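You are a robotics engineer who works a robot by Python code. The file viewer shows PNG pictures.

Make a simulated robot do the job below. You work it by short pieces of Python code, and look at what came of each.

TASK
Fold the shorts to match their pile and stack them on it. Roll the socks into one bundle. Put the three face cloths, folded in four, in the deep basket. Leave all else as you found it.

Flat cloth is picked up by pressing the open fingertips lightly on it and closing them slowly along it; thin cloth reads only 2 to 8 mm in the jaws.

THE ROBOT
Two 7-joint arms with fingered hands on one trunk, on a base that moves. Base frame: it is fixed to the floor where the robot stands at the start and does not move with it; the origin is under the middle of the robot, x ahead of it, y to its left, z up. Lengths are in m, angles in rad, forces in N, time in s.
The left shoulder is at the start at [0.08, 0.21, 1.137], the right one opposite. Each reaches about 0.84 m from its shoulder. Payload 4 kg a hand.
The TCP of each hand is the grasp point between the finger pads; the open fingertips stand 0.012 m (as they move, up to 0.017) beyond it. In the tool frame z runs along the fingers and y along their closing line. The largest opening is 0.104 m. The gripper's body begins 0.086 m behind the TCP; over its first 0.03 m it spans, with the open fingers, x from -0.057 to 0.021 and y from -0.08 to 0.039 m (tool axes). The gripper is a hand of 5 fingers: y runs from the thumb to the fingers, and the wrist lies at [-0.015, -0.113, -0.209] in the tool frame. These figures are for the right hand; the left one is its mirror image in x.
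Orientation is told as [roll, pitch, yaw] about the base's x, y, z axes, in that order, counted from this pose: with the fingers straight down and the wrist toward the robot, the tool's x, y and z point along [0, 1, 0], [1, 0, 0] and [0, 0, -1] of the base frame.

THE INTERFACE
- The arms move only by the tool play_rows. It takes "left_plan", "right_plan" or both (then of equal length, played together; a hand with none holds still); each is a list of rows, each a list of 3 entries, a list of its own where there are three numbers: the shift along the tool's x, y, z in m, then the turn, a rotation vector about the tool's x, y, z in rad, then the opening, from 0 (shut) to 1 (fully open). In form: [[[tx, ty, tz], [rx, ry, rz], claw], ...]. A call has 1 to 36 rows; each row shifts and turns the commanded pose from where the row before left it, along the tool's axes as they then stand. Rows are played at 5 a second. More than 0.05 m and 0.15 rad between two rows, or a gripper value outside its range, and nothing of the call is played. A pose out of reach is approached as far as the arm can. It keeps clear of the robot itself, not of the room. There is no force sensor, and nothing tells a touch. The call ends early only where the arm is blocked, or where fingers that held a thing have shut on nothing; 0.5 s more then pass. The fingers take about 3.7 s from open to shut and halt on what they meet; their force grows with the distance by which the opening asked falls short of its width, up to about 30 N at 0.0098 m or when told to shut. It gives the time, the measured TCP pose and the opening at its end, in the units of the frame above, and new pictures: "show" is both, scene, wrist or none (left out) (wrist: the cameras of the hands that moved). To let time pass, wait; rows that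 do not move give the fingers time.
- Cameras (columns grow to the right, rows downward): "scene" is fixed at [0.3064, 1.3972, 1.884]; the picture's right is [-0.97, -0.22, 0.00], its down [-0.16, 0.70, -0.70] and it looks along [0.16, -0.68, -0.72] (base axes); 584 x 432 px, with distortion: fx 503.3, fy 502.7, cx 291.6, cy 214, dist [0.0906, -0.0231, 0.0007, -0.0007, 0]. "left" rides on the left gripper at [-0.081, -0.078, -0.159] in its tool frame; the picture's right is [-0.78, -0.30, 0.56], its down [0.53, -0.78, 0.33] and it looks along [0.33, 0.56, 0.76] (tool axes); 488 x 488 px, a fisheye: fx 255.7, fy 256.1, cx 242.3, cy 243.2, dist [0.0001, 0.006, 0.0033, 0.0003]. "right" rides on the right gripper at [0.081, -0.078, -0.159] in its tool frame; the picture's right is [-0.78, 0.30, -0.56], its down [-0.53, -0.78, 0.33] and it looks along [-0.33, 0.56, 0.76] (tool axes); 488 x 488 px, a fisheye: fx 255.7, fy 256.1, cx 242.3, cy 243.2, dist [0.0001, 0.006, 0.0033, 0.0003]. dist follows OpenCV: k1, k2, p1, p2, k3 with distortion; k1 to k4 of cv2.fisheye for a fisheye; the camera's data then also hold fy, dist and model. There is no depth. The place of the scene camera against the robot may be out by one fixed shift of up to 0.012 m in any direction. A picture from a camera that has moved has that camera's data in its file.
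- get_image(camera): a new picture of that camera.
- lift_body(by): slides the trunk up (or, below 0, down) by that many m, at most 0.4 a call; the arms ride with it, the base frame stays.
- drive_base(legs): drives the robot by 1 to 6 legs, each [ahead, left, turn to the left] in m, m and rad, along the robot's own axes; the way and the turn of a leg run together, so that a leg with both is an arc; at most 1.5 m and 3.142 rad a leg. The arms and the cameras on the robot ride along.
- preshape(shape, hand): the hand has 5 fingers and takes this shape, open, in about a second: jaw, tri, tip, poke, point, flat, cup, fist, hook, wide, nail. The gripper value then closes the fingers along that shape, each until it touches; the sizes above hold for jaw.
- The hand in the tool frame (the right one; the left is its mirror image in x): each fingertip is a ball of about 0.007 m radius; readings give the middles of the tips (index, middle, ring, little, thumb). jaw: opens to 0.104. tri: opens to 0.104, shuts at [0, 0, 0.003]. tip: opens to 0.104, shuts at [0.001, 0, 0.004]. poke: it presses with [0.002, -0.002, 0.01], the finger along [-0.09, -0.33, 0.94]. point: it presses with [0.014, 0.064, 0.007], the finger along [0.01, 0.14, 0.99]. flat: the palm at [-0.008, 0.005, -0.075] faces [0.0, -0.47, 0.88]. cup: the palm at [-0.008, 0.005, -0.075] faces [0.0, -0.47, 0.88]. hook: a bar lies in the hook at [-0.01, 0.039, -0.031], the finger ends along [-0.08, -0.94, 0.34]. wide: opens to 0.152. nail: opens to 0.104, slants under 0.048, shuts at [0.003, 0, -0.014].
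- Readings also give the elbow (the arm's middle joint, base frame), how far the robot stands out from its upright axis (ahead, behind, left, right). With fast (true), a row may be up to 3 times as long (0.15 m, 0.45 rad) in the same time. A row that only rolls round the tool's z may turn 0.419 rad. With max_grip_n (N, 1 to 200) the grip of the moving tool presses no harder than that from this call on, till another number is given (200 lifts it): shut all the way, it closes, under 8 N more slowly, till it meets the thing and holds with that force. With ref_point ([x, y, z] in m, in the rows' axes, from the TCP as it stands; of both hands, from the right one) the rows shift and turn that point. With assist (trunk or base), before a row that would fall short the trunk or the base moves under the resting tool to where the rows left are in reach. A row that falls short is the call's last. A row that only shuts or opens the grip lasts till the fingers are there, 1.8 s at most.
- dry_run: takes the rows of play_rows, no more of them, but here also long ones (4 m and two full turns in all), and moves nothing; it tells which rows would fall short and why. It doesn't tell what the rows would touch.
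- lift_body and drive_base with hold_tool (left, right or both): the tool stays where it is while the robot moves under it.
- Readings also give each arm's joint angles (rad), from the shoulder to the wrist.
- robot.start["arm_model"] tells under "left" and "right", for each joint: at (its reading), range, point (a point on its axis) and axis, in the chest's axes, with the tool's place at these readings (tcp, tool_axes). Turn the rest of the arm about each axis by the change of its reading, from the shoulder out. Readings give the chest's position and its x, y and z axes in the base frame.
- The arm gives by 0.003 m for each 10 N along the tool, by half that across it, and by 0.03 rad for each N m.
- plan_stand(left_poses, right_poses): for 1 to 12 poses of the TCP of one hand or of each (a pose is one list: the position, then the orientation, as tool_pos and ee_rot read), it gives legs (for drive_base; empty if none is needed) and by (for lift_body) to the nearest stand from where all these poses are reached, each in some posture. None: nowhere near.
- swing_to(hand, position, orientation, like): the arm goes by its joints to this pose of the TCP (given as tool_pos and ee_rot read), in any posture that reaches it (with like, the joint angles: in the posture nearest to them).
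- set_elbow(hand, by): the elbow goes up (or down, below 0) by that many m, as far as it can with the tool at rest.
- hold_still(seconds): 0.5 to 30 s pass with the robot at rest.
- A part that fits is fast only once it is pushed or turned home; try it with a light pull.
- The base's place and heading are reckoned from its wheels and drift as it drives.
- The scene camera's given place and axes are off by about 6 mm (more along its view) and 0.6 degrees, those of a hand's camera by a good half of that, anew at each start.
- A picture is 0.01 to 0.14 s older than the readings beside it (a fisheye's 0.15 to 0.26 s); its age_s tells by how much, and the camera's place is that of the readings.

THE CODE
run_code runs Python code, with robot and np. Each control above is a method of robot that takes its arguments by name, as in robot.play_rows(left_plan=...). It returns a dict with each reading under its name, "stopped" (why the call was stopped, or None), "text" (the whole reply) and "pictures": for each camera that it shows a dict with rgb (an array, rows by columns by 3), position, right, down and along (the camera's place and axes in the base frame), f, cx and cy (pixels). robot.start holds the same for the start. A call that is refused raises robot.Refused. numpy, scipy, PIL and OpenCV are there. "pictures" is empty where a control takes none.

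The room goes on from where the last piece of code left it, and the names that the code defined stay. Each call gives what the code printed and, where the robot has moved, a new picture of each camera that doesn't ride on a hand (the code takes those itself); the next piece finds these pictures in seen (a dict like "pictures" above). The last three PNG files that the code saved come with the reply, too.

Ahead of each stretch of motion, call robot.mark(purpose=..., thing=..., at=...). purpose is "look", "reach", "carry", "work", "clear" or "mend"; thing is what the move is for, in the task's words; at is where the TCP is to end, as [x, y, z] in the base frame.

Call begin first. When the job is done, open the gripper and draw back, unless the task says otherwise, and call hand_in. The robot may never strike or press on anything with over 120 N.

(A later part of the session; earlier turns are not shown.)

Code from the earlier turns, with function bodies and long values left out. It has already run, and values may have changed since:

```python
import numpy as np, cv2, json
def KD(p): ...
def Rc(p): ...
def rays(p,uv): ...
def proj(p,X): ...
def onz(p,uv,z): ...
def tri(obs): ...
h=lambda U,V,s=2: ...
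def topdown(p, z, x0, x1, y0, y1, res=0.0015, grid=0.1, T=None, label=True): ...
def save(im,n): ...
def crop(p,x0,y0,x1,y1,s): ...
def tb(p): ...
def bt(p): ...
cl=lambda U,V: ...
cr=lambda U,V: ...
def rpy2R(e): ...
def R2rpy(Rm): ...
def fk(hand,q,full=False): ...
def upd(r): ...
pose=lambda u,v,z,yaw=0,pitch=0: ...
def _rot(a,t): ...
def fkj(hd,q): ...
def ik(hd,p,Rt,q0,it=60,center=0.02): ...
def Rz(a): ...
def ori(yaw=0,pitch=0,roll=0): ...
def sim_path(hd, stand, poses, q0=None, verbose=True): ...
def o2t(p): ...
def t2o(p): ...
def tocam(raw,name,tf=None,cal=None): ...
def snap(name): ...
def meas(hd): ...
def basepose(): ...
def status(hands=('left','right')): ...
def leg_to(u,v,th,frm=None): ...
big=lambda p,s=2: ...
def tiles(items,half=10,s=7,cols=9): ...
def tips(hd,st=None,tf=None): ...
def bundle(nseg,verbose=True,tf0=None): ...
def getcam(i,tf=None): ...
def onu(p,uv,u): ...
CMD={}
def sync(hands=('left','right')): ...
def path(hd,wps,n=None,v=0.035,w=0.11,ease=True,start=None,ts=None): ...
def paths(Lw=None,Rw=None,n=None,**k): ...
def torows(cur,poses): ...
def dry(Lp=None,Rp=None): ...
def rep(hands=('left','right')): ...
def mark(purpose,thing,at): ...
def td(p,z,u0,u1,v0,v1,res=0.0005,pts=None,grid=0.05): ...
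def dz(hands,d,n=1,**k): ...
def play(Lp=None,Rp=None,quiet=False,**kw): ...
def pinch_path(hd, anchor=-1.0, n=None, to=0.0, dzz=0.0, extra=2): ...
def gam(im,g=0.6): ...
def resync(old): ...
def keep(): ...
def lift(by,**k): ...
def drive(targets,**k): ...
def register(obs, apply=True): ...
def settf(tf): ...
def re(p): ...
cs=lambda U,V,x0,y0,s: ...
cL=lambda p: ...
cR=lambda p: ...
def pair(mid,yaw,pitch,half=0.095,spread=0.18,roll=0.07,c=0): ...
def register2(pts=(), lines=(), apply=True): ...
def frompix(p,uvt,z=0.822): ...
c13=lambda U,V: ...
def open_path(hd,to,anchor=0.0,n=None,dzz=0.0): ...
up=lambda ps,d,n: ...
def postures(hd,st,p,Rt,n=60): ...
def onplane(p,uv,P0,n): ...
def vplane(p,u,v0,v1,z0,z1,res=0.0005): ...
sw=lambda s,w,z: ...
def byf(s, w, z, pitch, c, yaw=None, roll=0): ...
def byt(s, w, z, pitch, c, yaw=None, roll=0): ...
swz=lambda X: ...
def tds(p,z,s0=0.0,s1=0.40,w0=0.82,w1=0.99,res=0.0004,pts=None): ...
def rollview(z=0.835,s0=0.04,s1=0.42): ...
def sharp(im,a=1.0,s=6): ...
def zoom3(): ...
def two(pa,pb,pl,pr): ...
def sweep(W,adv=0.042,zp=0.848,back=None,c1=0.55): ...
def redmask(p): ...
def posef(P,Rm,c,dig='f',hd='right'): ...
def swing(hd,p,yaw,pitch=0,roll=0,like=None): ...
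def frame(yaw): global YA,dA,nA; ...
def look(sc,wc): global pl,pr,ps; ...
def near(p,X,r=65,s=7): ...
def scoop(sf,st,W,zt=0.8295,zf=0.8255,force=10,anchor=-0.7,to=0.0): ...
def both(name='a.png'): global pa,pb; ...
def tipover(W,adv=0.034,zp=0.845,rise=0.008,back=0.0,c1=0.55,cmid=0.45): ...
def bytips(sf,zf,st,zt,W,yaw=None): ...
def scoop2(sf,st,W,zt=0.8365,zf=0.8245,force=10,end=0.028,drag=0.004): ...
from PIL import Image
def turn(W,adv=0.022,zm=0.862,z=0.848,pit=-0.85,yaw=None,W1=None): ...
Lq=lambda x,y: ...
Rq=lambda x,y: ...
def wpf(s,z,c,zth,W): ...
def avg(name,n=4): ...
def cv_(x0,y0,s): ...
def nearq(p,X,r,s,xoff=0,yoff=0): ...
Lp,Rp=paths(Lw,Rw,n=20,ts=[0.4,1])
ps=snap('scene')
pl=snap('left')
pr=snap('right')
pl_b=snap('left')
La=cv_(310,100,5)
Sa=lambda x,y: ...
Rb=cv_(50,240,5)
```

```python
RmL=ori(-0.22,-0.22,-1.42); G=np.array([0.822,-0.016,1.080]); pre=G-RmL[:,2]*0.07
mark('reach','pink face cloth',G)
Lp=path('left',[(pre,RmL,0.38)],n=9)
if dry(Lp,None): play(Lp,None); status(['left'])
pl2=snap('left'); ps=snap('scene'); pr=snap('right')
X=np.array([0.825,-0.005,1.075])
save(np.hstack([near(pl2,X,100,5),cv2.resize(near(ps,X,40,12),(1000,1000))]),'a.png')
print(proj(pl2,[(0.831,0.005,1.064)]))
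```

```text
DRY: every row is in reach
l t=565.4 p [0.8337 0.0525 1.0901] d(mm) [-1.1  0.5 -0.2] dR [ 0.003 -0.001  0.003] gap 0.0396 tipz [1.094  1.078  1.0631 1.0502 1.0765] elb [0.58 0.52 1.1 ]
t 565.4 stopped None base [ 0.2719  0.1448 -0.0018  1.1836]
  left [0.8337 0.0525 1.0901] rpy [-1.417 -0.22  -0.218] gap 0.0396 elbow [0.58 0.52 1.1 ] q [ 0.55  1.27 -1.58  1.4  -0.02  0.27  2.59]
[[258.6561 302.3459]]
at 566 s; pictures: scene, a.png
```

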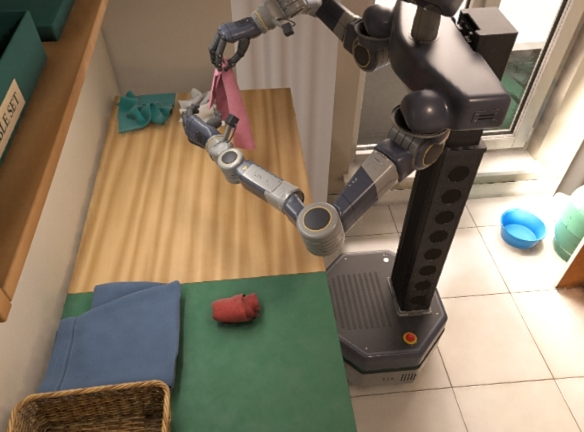

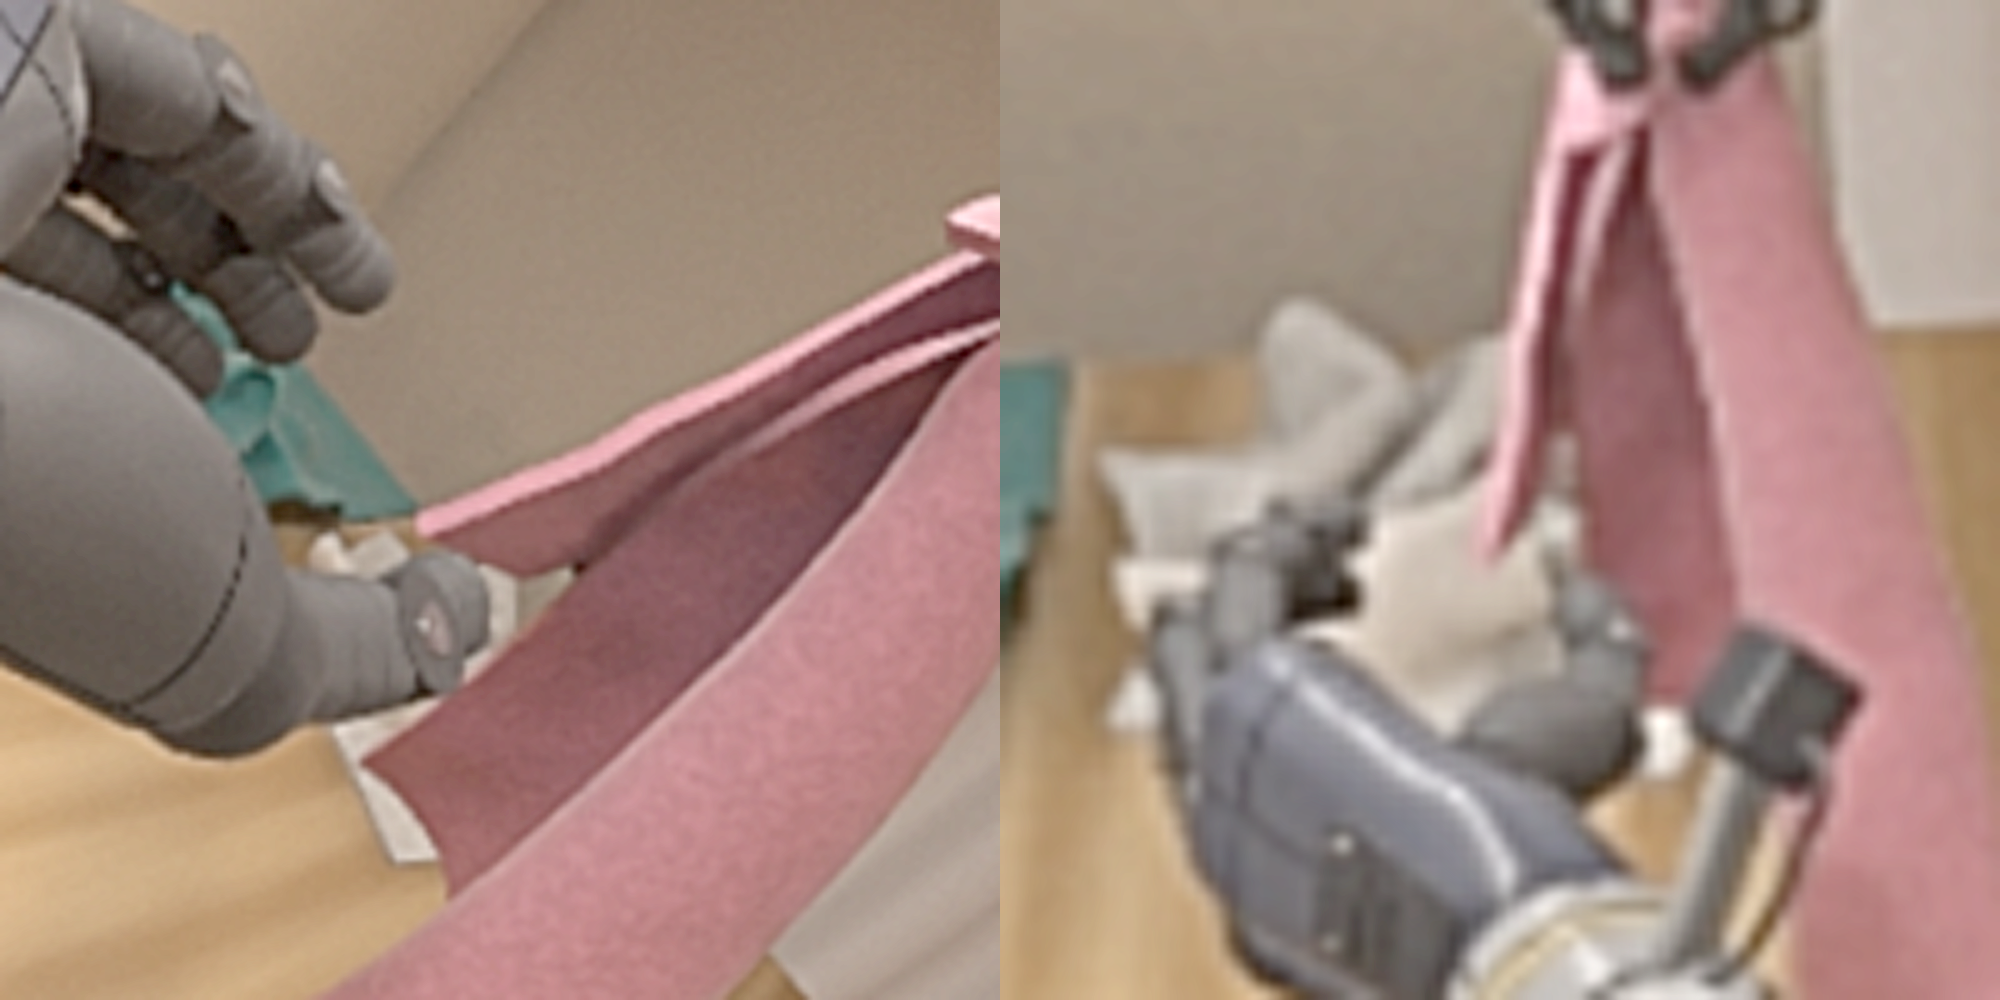

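```python
A=nearq(pl2,X,100,5)
C,e=tri([(pl2,A(416,522)),(pl,La(348,398)),(pr,Rb(632,412))]); print(C,e)
print(tri([(pl2,A(416,522)),(pl,La(348,398))]), tri([(pl2,A(522,577)),(pl,La(420,478))]), tri([(pl2,A(362,765)),(ps,Sa(1205,715))]))
```

```text
[0.8318 0.0047 1.0625] [0.0009, 0.002, 0.0027]
(array([0.8311, 0.0092, 1.0649]), [0.0001, 0.0001]) (array([ 0.8169, -0.0356,  1.0554]), [0.0028, 0.0028]) (array([ 0.8177, -0.0656,  0.9727]), [0.0037, 0.0037])
at 566 s; pictures: none, as the robot has not moved
```

```python
G=np.array([0.8215,-0.013,1.081])
play(path('left',[(G,RmL,0.30)],n=6)+[(G,RmL,c) for c in (0.24,0.18,0.12,0.06,0,0,0,0)],None,max_grip_n=12)
pl2=snap('left'); ps=snap('scene')
save(np.hstack([near(pl2,X,100,5),cv2.resize(near(ps,X,40,12),(1000,1000))]),'a.png')
```

```text
l t=570.6 p [ 0.8208 -0.0126  1.0811] d(mm) [-0.7  0.4  0.1] dR [ 0.003 -0.001  0.004] gap 0.0 tipz [1.0803 1.0636 1.0476 1.0349 1.0708] elb [0.6  0.48 1.08]
at 571 s; pictures: scene, a.png
```

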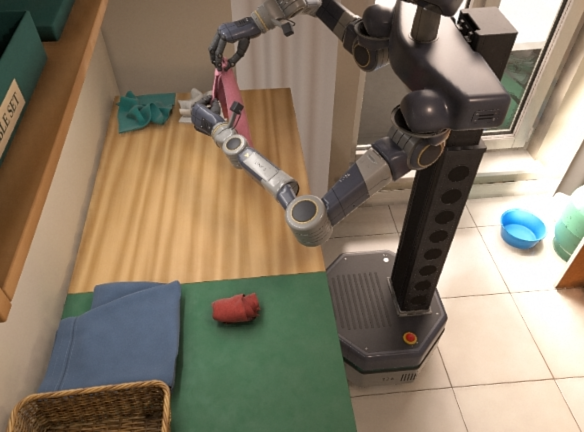

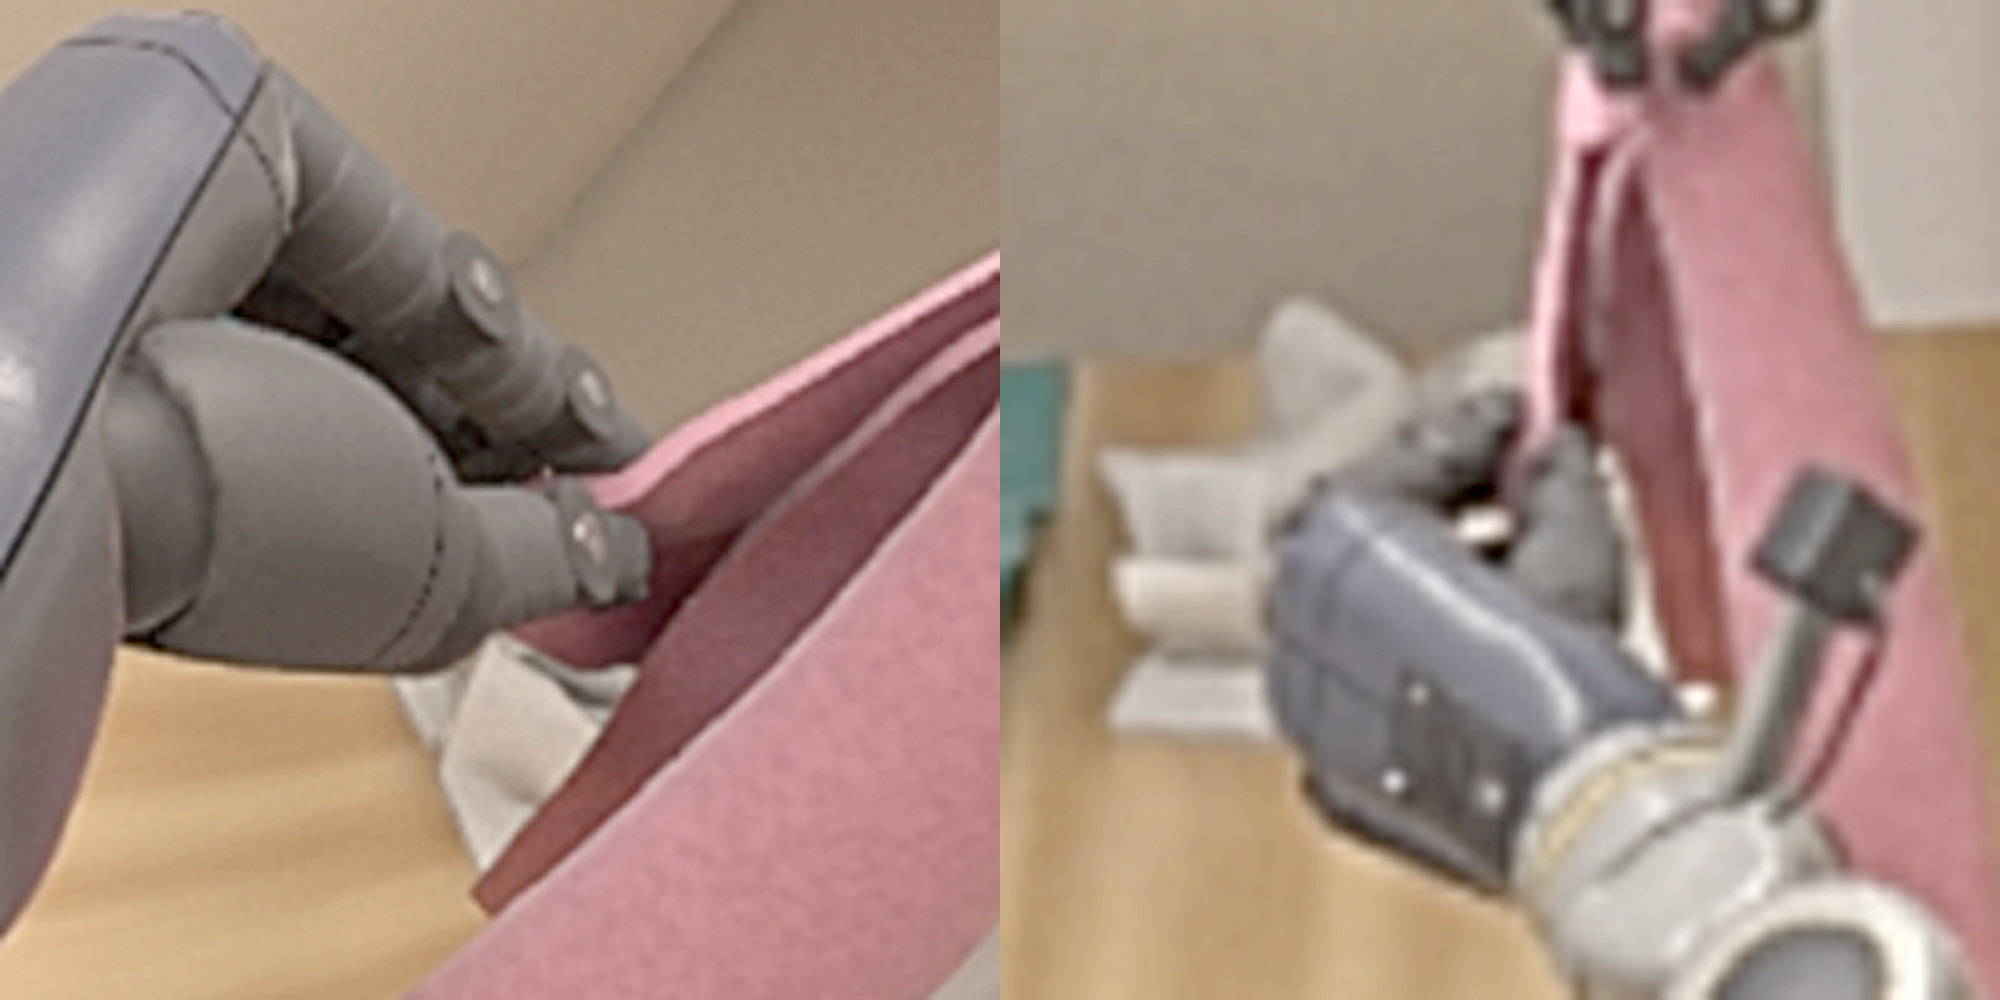

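```python
print(tips('left'))
mark('carry','pink face cloth',(0.805,0.07,1.15))
Lp,Rp=paths([((0.805,0.07,1.15),ori(-0.2,-0.3,-0.8),0)],[((0.785,-0.04,1.13),ori(0.15,-0.3,0.3),0)],n=9)
if dry(Lp,Rp): play(Lp,Rp)
pl2=snap('left'); ps=snap('scene'); X=meas('left')[0]
save(np.hstack([near(pl2,X+[0,-0.03,-0.03],125,4),cv2.resize(near(ps,(0.79,0,1.05),60,8),(1000,1000))]),'a.png')
```

```text
[[ 0.823  -0.0182  1.0873]
 [ 0.8264 -0.0178  1.0706]
 [ 0.8265 -0.0098  1.0546]
 [ 0.8346  0.0046  1.0419]
 [ 0.8125 -0.0152  1.0778]]
DRY: every row is in reach
l t=574.7 p [0.8034 0.069  1.1494] d(mm) [-1.6 -1.  -0.6] dR [ 0.007 -0.007  0.002] gap 0.0 tipz [1.1447 1.1325 1.1235 1.1225 1.1363] elb [0.59 0.54 1.22]
r t=574.7 p [ 0.7832 -0.0364  1.1315] d(mm) [-1.8  3.6  1.5] dR [ 0.004 -0.003  0.009] gap 0.0073 tipz [1.126  1.1219 1.117  1.1254 1.1221] elb [ 0.46 -0.34  1.14]
at 575 s; pictures: scene, a.png
```

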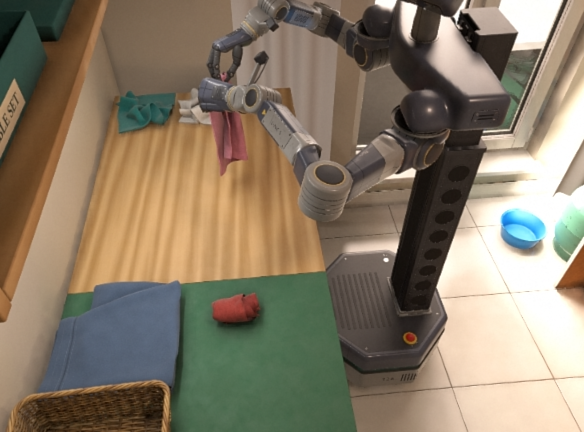

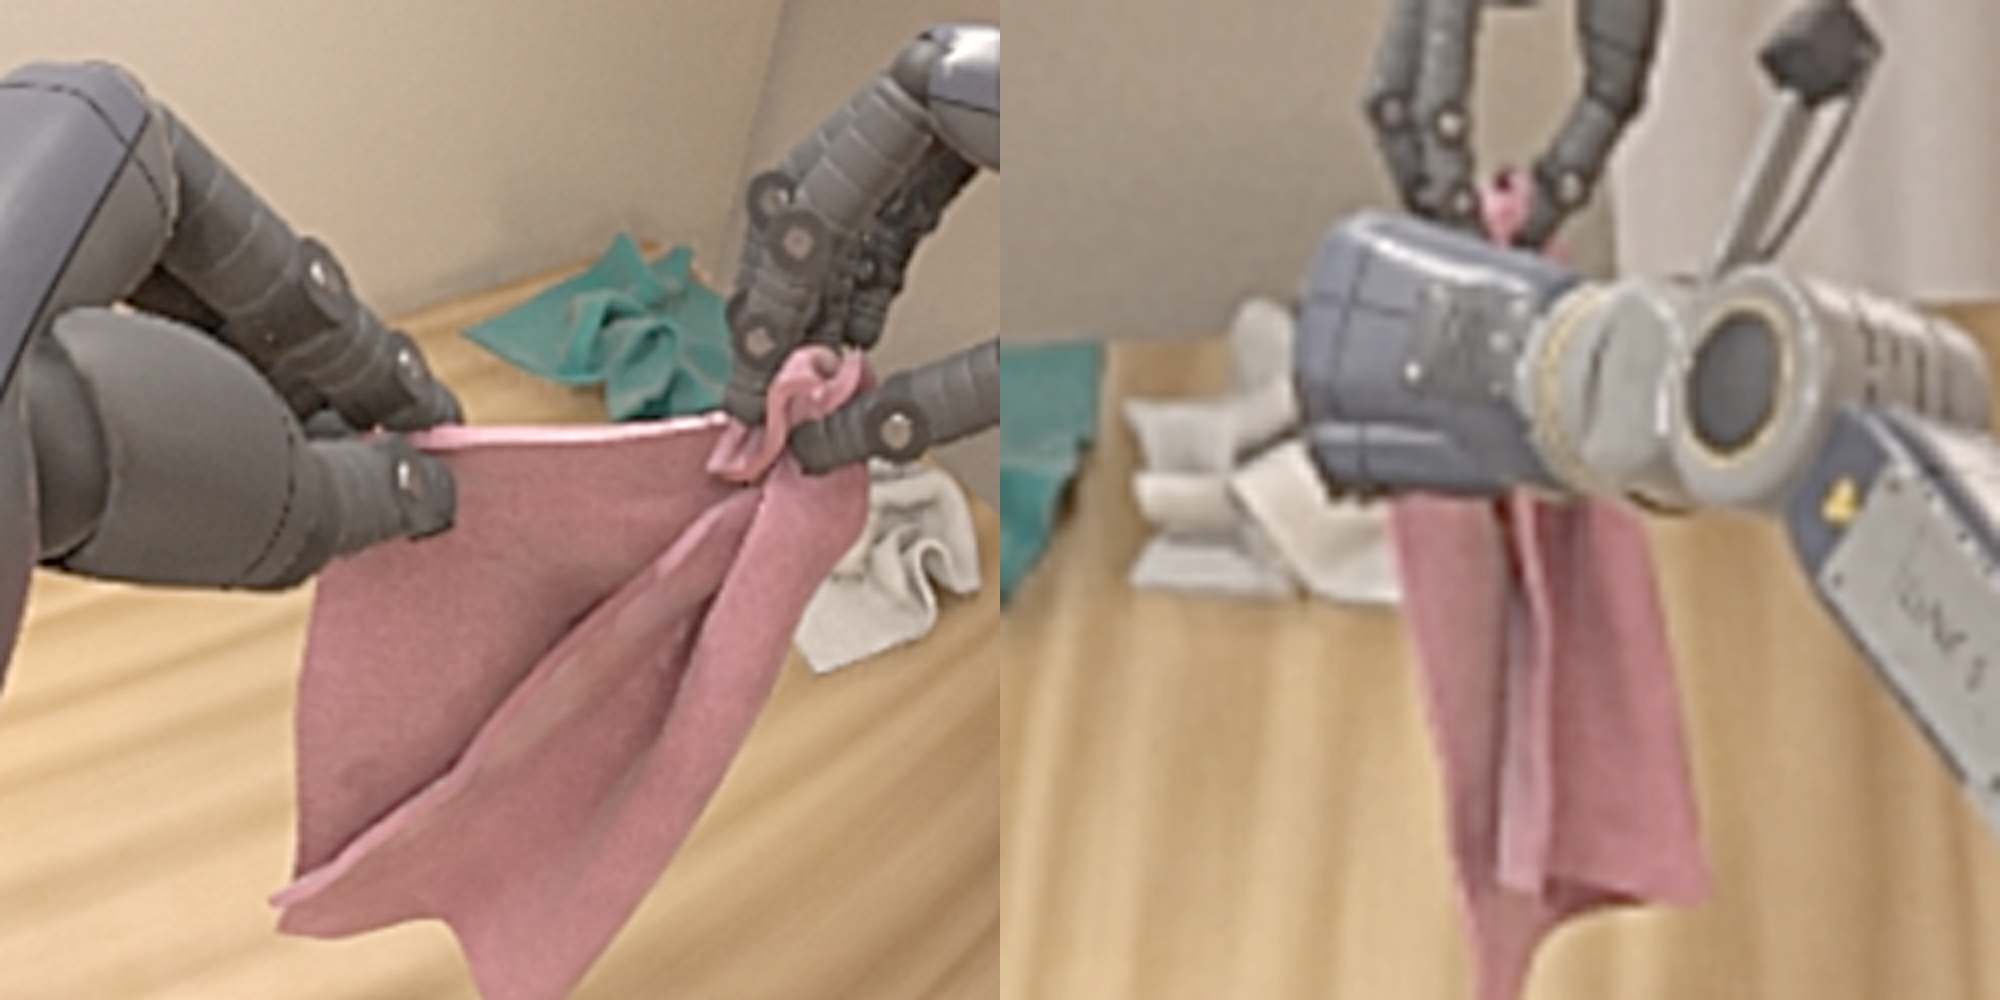

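```python
mark('reach','pink face cloth',(0.78,-0.13,1.0))
pR,RR=CMD['right']; pL,RL=CMD['left']
Rp=[(pR+[0,0,-0.002*i],RR,0.055*i) for i in range(1,7)]; Lp=[(pL+[0,-0.0005*i,0.002*i],RL,0) for i in range(1,7)]
Lp2=path('left',[((0.80,0.12,1.19),ori(-0.2,-0.35,-0.2),0)],n=12,start=(*Lp[-1],))
Rp2=path('right',[((0.785,-0.085,1.135),ori(0.13,-0.25,0.6),0.42),((0.78,-0.14,1.02),ori(0.05,-0.05,1.25),0.42)],n=12,start=(*Rp[-1],),ts=[0.35,1])
if dry(Lp+Lp2,Rp+Rp2): play(Lp+Lp2,Rp+Rp2); status()
upd(robot.hold_still(seconds=1.5))
ps=snap('scene'); pl=snap('left'); pr=snap('right')
Image.fromarray(np.hstack([pl['rgb'],pr['rgb']])).resize((1952,976),Image.LANCZOS).save('b.png')
save(near(ps,(0.79,0.08,1.0),80,6),'a.png')
```

```text
DRY: every row is in reach
l t=579.7 p [0.7987 0.1197 1.1906] d(mm) [-1.3 -0.3  0.6] dR [ 0.004 -0.004  0.006] gap 0.0 tipz [1.1823 1.1779 1.1781 1.1884 1.1767] elb [0.61 0.49 1.25]
r t=579.7 p [ 0.778  -0.1382  1.0198] d(mm) [-2.   1.8 -0.2] dR [0.003 0.001 0.002] gap 0.0422 tipz [1.0181 1.0025 0.9878 0.9784 1.0098] elb [ 0.39 -0.28  0.98]
t 579.7 stopped None base [ 0.2719  0.1448 -0.0018  1.1839]
  left [0.7987 0.1197 1.1906] rpy [-0.195 -0.353 -0.196] gap 0.0 elbow [0.61 0.49 1.25] q [ 0.42  1.81 -1.17  1.74  1.04 -1.34  1.21]
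  right [ 0.778  -0.1382  1.0198] rpy [ 1.253 -0.049  0.052] gap 0.0422 elbow [ 0.39 -0.28  0.98] q [ 1.3   0.86 -1.02  1.34  1.99 -1.3   0.09]
at 582 s; pictures: scene, b.png, a.png
```

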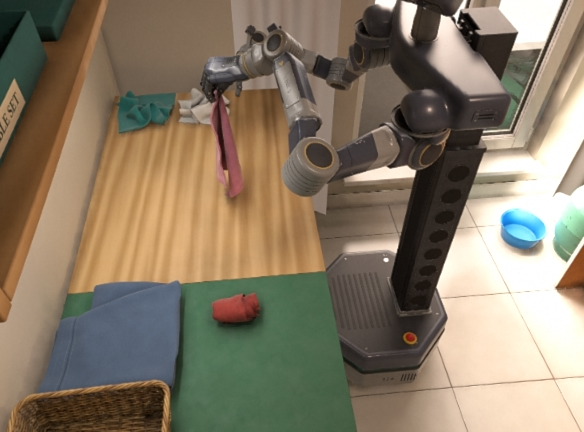

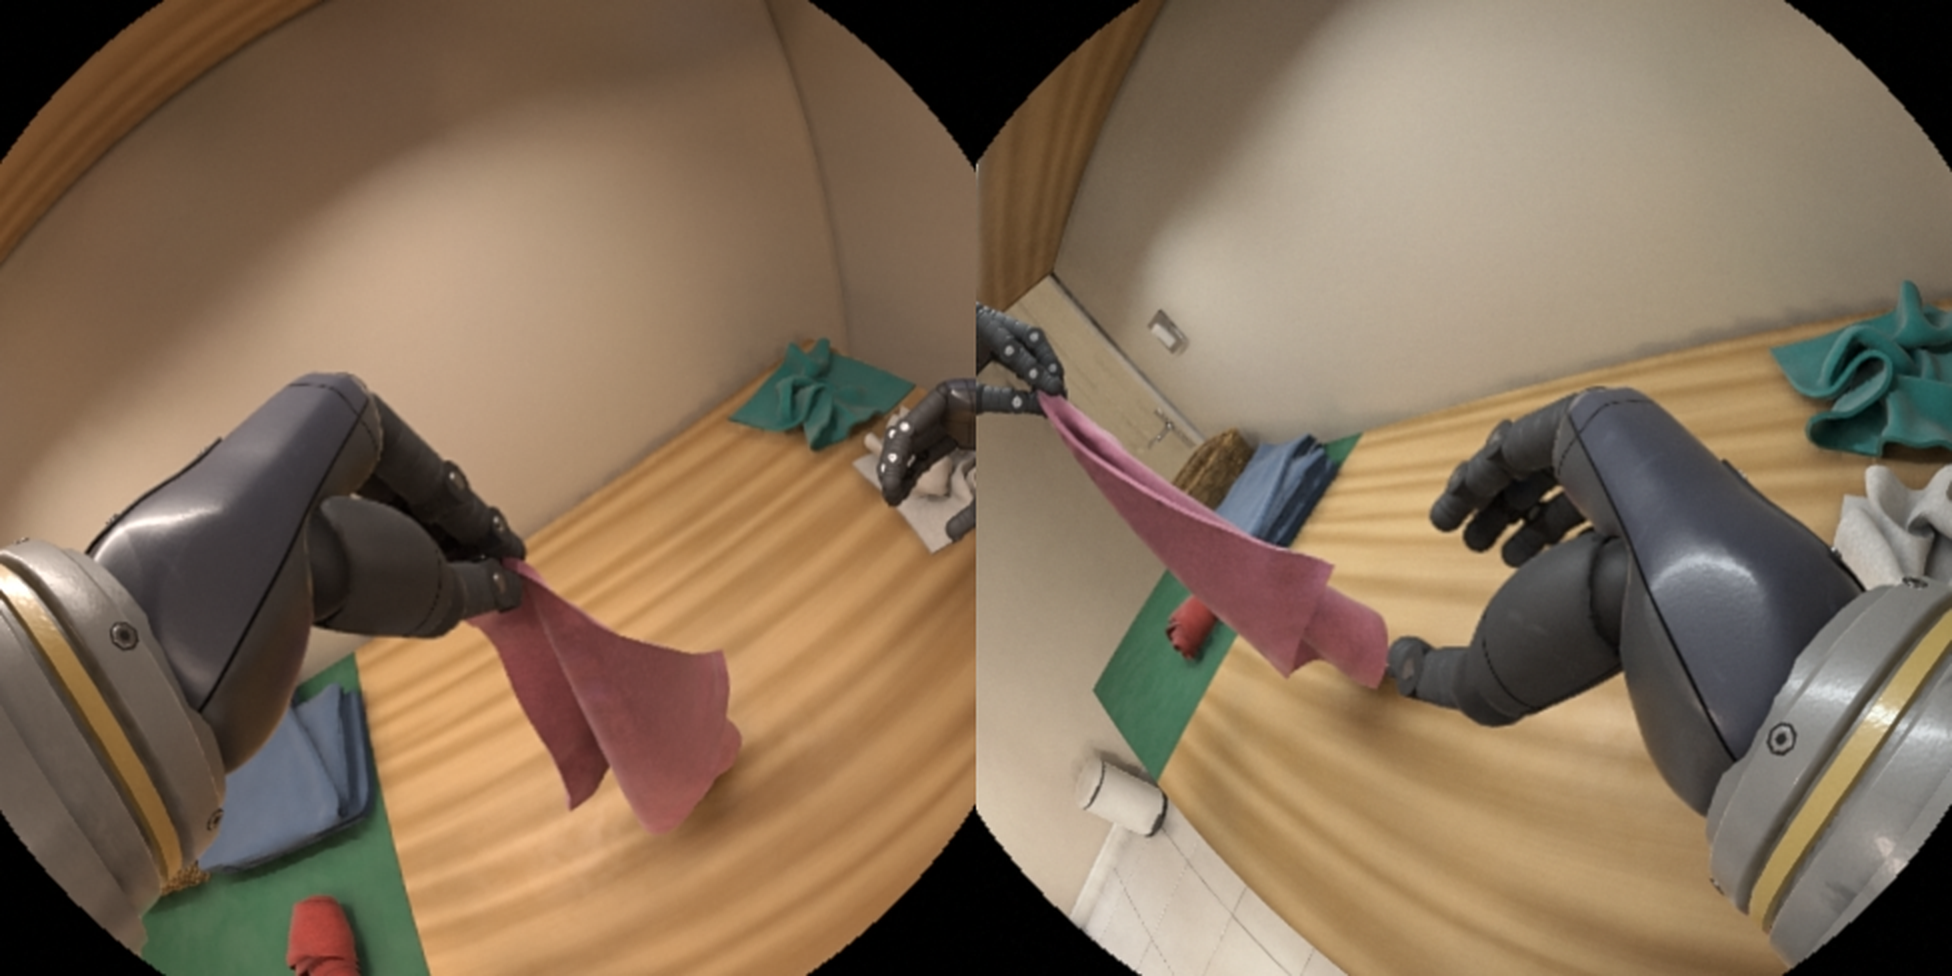

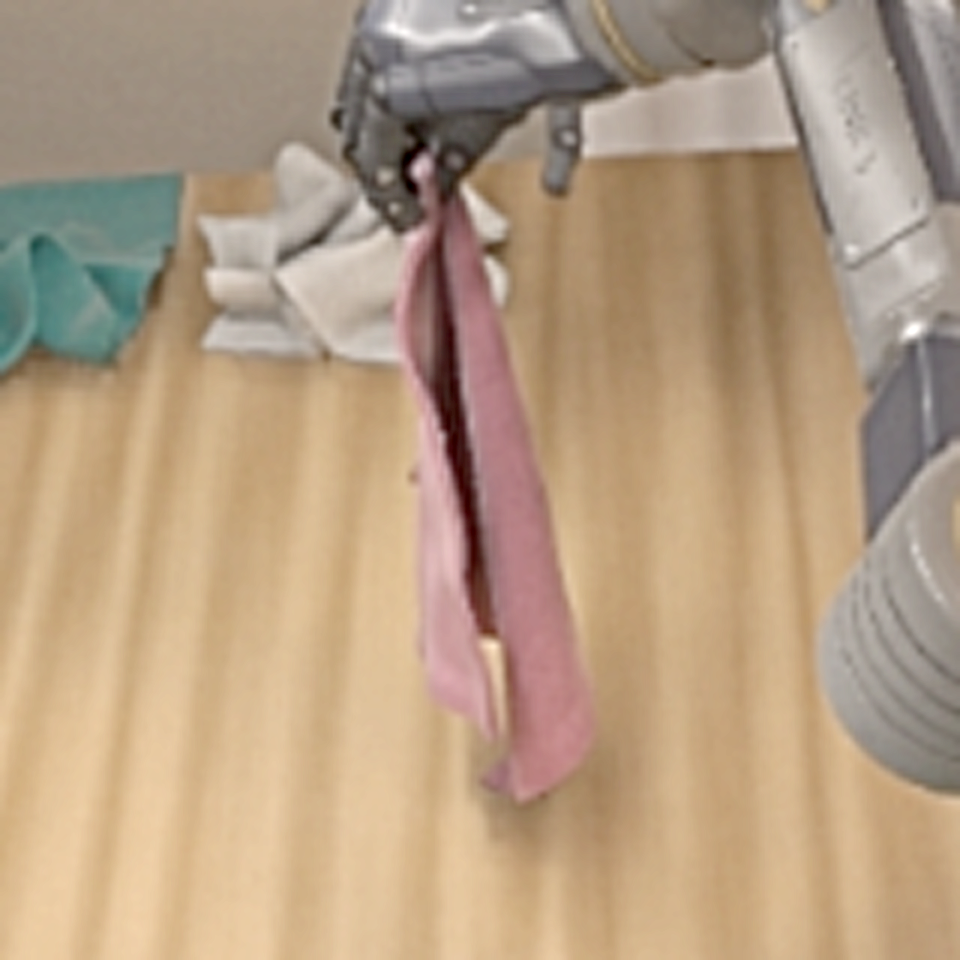

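```python
ps=snap('scene'); pl=snap('left'); pr=snap('right')
save(np.hstack([sharp(gam(crop(pl,220,260,400,440,5),0.8),0.8,7),sharp(gam(crop(pr,50,190,230,370,5),0.8),0.8,7)]),'a.png')
H2=lambda x,y:((x+0.5)/2-0.5,(y+0.5)/2-0.5)
print(tri([(pl,H2(723,651)),(pr,H2(358,566))]), tri([(pl,H2(660,833)),(pr,H2(311,677))]), tips('left'))
```

```text
(array([0.8219, 0.0308, 0.9654]), [0.0006, 0.0006]) (array([0.7512, 0.1464, 0.8842]), [0.0003, 0.0003]) [[0.8034 0.1121 1.1892]
 [0.807  0.1277 1.1848]
 [0.8049 0.1455 1.185 ]
 [0.8068 0.1635 1.1952]
 [0.7939 0.121  1.1836]]
at 584 s; pictures: a.png
```

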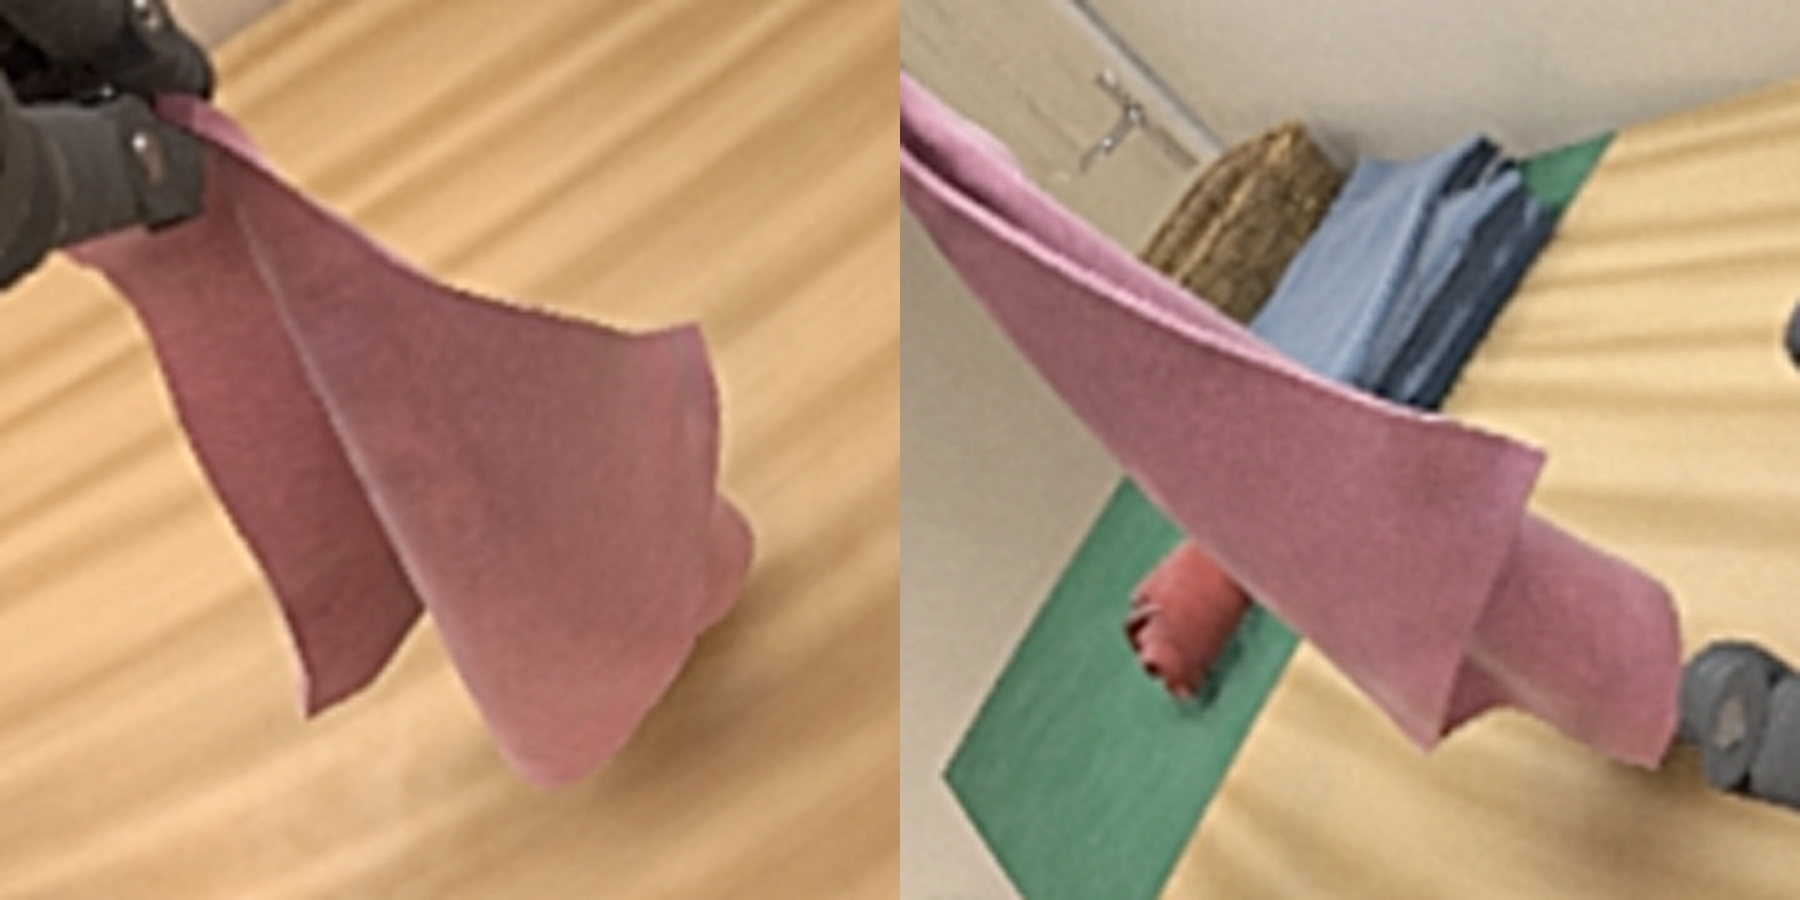

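```python
def curve3(pA,ptsA,pB,polyB):
    polyB=np.array(polyB,float); t=np.r_[0,np.cumsum(np.linalg.norm(np.diff(polyB,axis=0),axis=1))]; tt=np.linspace(0,t[-1],200); Q=np.c_[np.interp(tt,t,polyB[:,0]),np.interp(tt,t,polyB[:,1])]; out=[]
    for a in ptsA:
        r=[tri([(pA,a),(pB,q)]) for q in Q]; d=[]
        da=rays(pA,a)[0]
        for q in Q:
            db=rays(pB,q)[0]; n_=np.cross(da,db); d.append(abs(n_@(pA['position']-pB['position']))/np.linalg.norm(n_))
        i=int(np.argmin(d)); out.append(r[i][0]); print(np.round(r[i][0],4),round(d[i],4),i)
    return np.array(out)
A=cv_(220,260,5); B=lambda x,y:cv_(50,190,5)(x-900,y)
print(tri([(pl,A(698,323)),(pr,B(1546,455))]))
E1=curve3(pr,[B(1490,435),B(1430,418),B(1360,392)],pl,[A(698,323),A(640,333),A(560,315),A(440,283),A(330,215)])
E2=curve3(pr,[B(1524,510),B(1500,570),B(1468,645)],pl,[A(698,323),A(716,380),A(720,450),A(708,560),A(695,640),A(640,720),A(570,788)])
```

```text
(array([0.8251, 0.0323, 0.9662]), [0.0006, 0.0006])
[0.8202 0.0381 0.9816] 0.0 6
[0.8144 0.0438 0.9974] 0.0001 12
[0.8104 0.0545 1.0148] 0.0001 29
[0.8095 0.0378 0.9602] 0.0 23
[0.7939 0.0483 0.9512] 0.0002 50
[0.774  0.067  0.9373] 0.0001 89
at 584 s; pictures: none, as the robot has not moved
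```

```python
print(tri([(pl,A(750,530)),(pr,B(1660,590))]))
RmR=ori(0.42,-0.05,1.17); G=np.array([0.803,0.048,0.977]); pre=G-RmR[:,2]*0.065+RmR[:,1]*0.004
mark('reach','pink face cloth',G)
Rp=path('right',[(pre,RmR,0.5)],n=8)
if dry(None,Rp): play(None,Rp); status(['right'])
pr2=snap('right'); pl2=snap('left')
X=np.array([0.81,0.04,0.972])
save(np.hstack([near(pl2,X,50,9),near(pr2,X,90,5)]),'a.png')
```

```text
(array([0.8026, 0.0458, 0.894 ]), [0.0176, 0.0176])
DRY: every row is in reach
r t=585.9 p [ 0.8282 -0.0035  1.0034] d(mm) [-1.7  2.   0.9] dR [0.006 0.001 0.007] gap 0.0498 tipz [1.0022 0.986  0.9725 0.9635 0.9937] elb [ 0.51 -0.26  1.02]
t 585.9 stopped None base [ 0.2719  0.1448 -0.0018  1.183 ]
  right [ 0.8282 -0.0035  1.0034] rpy [ 1.176 -0.052  0.426] gap 0.0498 elbow [ 0.51 -0.26  1.02] q [ 0.82  1.01 -1.03  1.06  2.07 -1.31 -0.08]
at 586 s; pictures: scene, a.png
```

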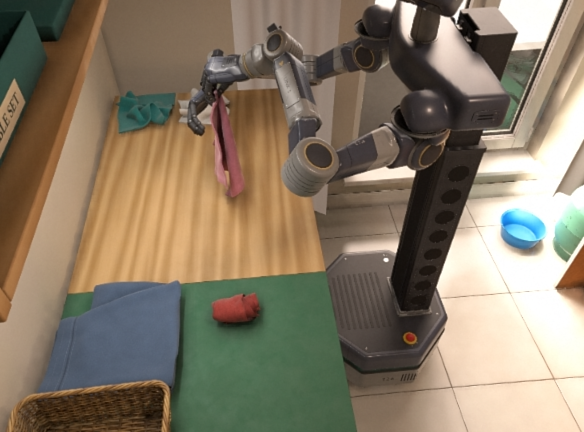

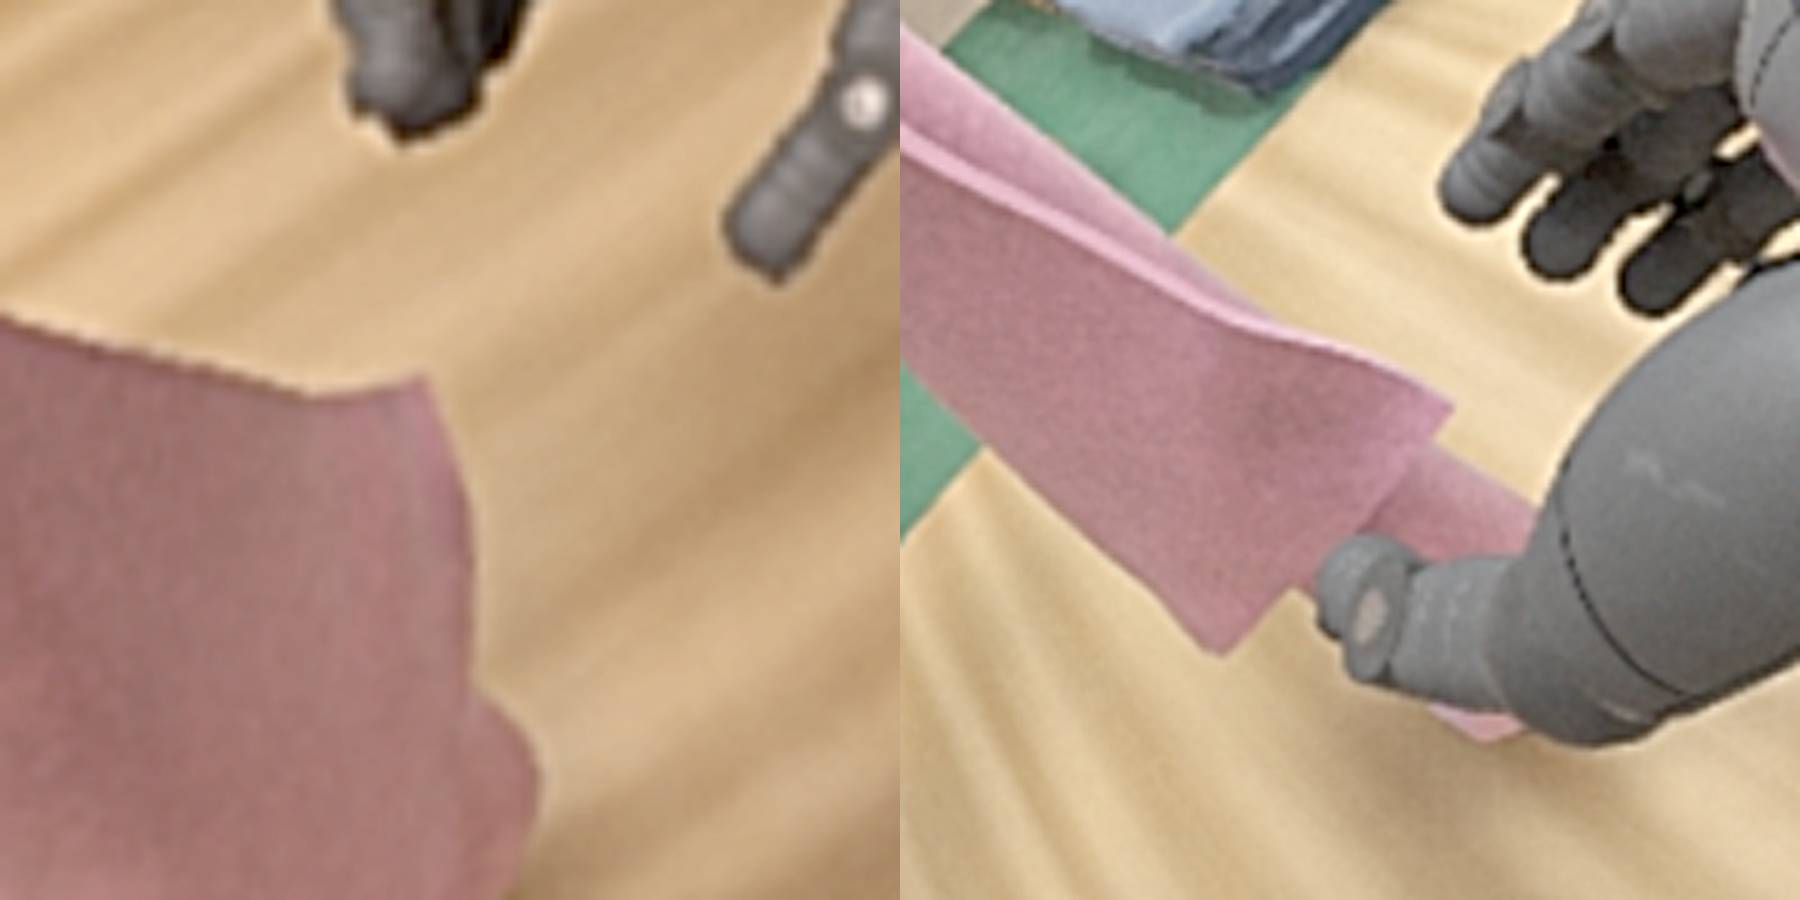

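```python
A2=nearq(pl2,X,50,9); B2=nearq(pr2,X,90,5,900)
C,e=tri([(pl2,A2(428,375)),(pr2,B2(1454,406))]); print(C,e)
E1=curve3(pr2,[B2(1350,352),B2(1240,320)],pl2,[A2(428,375),A2(320,397),A2(180,360),A2(0,315)])
E2=curve3(pr2,[B2(1400,475),B2(1355,530)],pl2,[A2(428,375),A2(468,500),A2(475,600),A2(468,690)])
def unit(v): v=np.array(v,float); return v/np.linalg.norm(v)
G=C+0.02*unit(E1[0]-C)+0.021*unit(E2[1]-C); print(G,(C-G)@RmR)
```

```text
[0.829  0.0339 0.9665] [0.0, 0.0]
[0.8235 0.0443 0.9856] 0.0 22
[0.8138 0.0483 1.0058] 0.0 24
[0.8128 0.0395 0.9604] 0.0 66
[0.799  0.0474 0.9526] 0.0 132
[0.8064 0.0511 0.9753] [-0.0184  0.0131 -0.0192]
at 586 s; pictures: none, as the robot has not moved
```

```python
play(None,path('right',[(G+RmR[:,1]*0.002,RmR,0.44)],n=6)+[(G+RmR[:,1]*0.002*(c/0.44),RmR,c) for c in (0.38,0.32,0.26,0.2,0.14,0.08,0,0,0,0)],max_grip_n=12)
pr2=snap('right'); pl2=snap('left')
save(np.hstack([near(pl2,X,50,9),near(pr2,X,90,5)]),'a.png'); print(tips('right'))
```

```text
r t=590.9 p [0.8048 0.0533 0.9763] d(mm) [-1.6  2.2  1. ] dR [0.006 0.001 0.005] gap 0.0089 tipz [0.974  0.9588 0.944  0.935  0.9699] elb [ 0.49 -0.24  0.99]
[[0.8116 0.063  0.981 ]
 [0.8158 0.0569 0.9658]
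 [0.8177 0.047  0.951 ]
 [0.8269 0.0323 0.942 ]
 [0.8008 0.052  0.9769]]
at 591 s; pictures: scene, a.png
```

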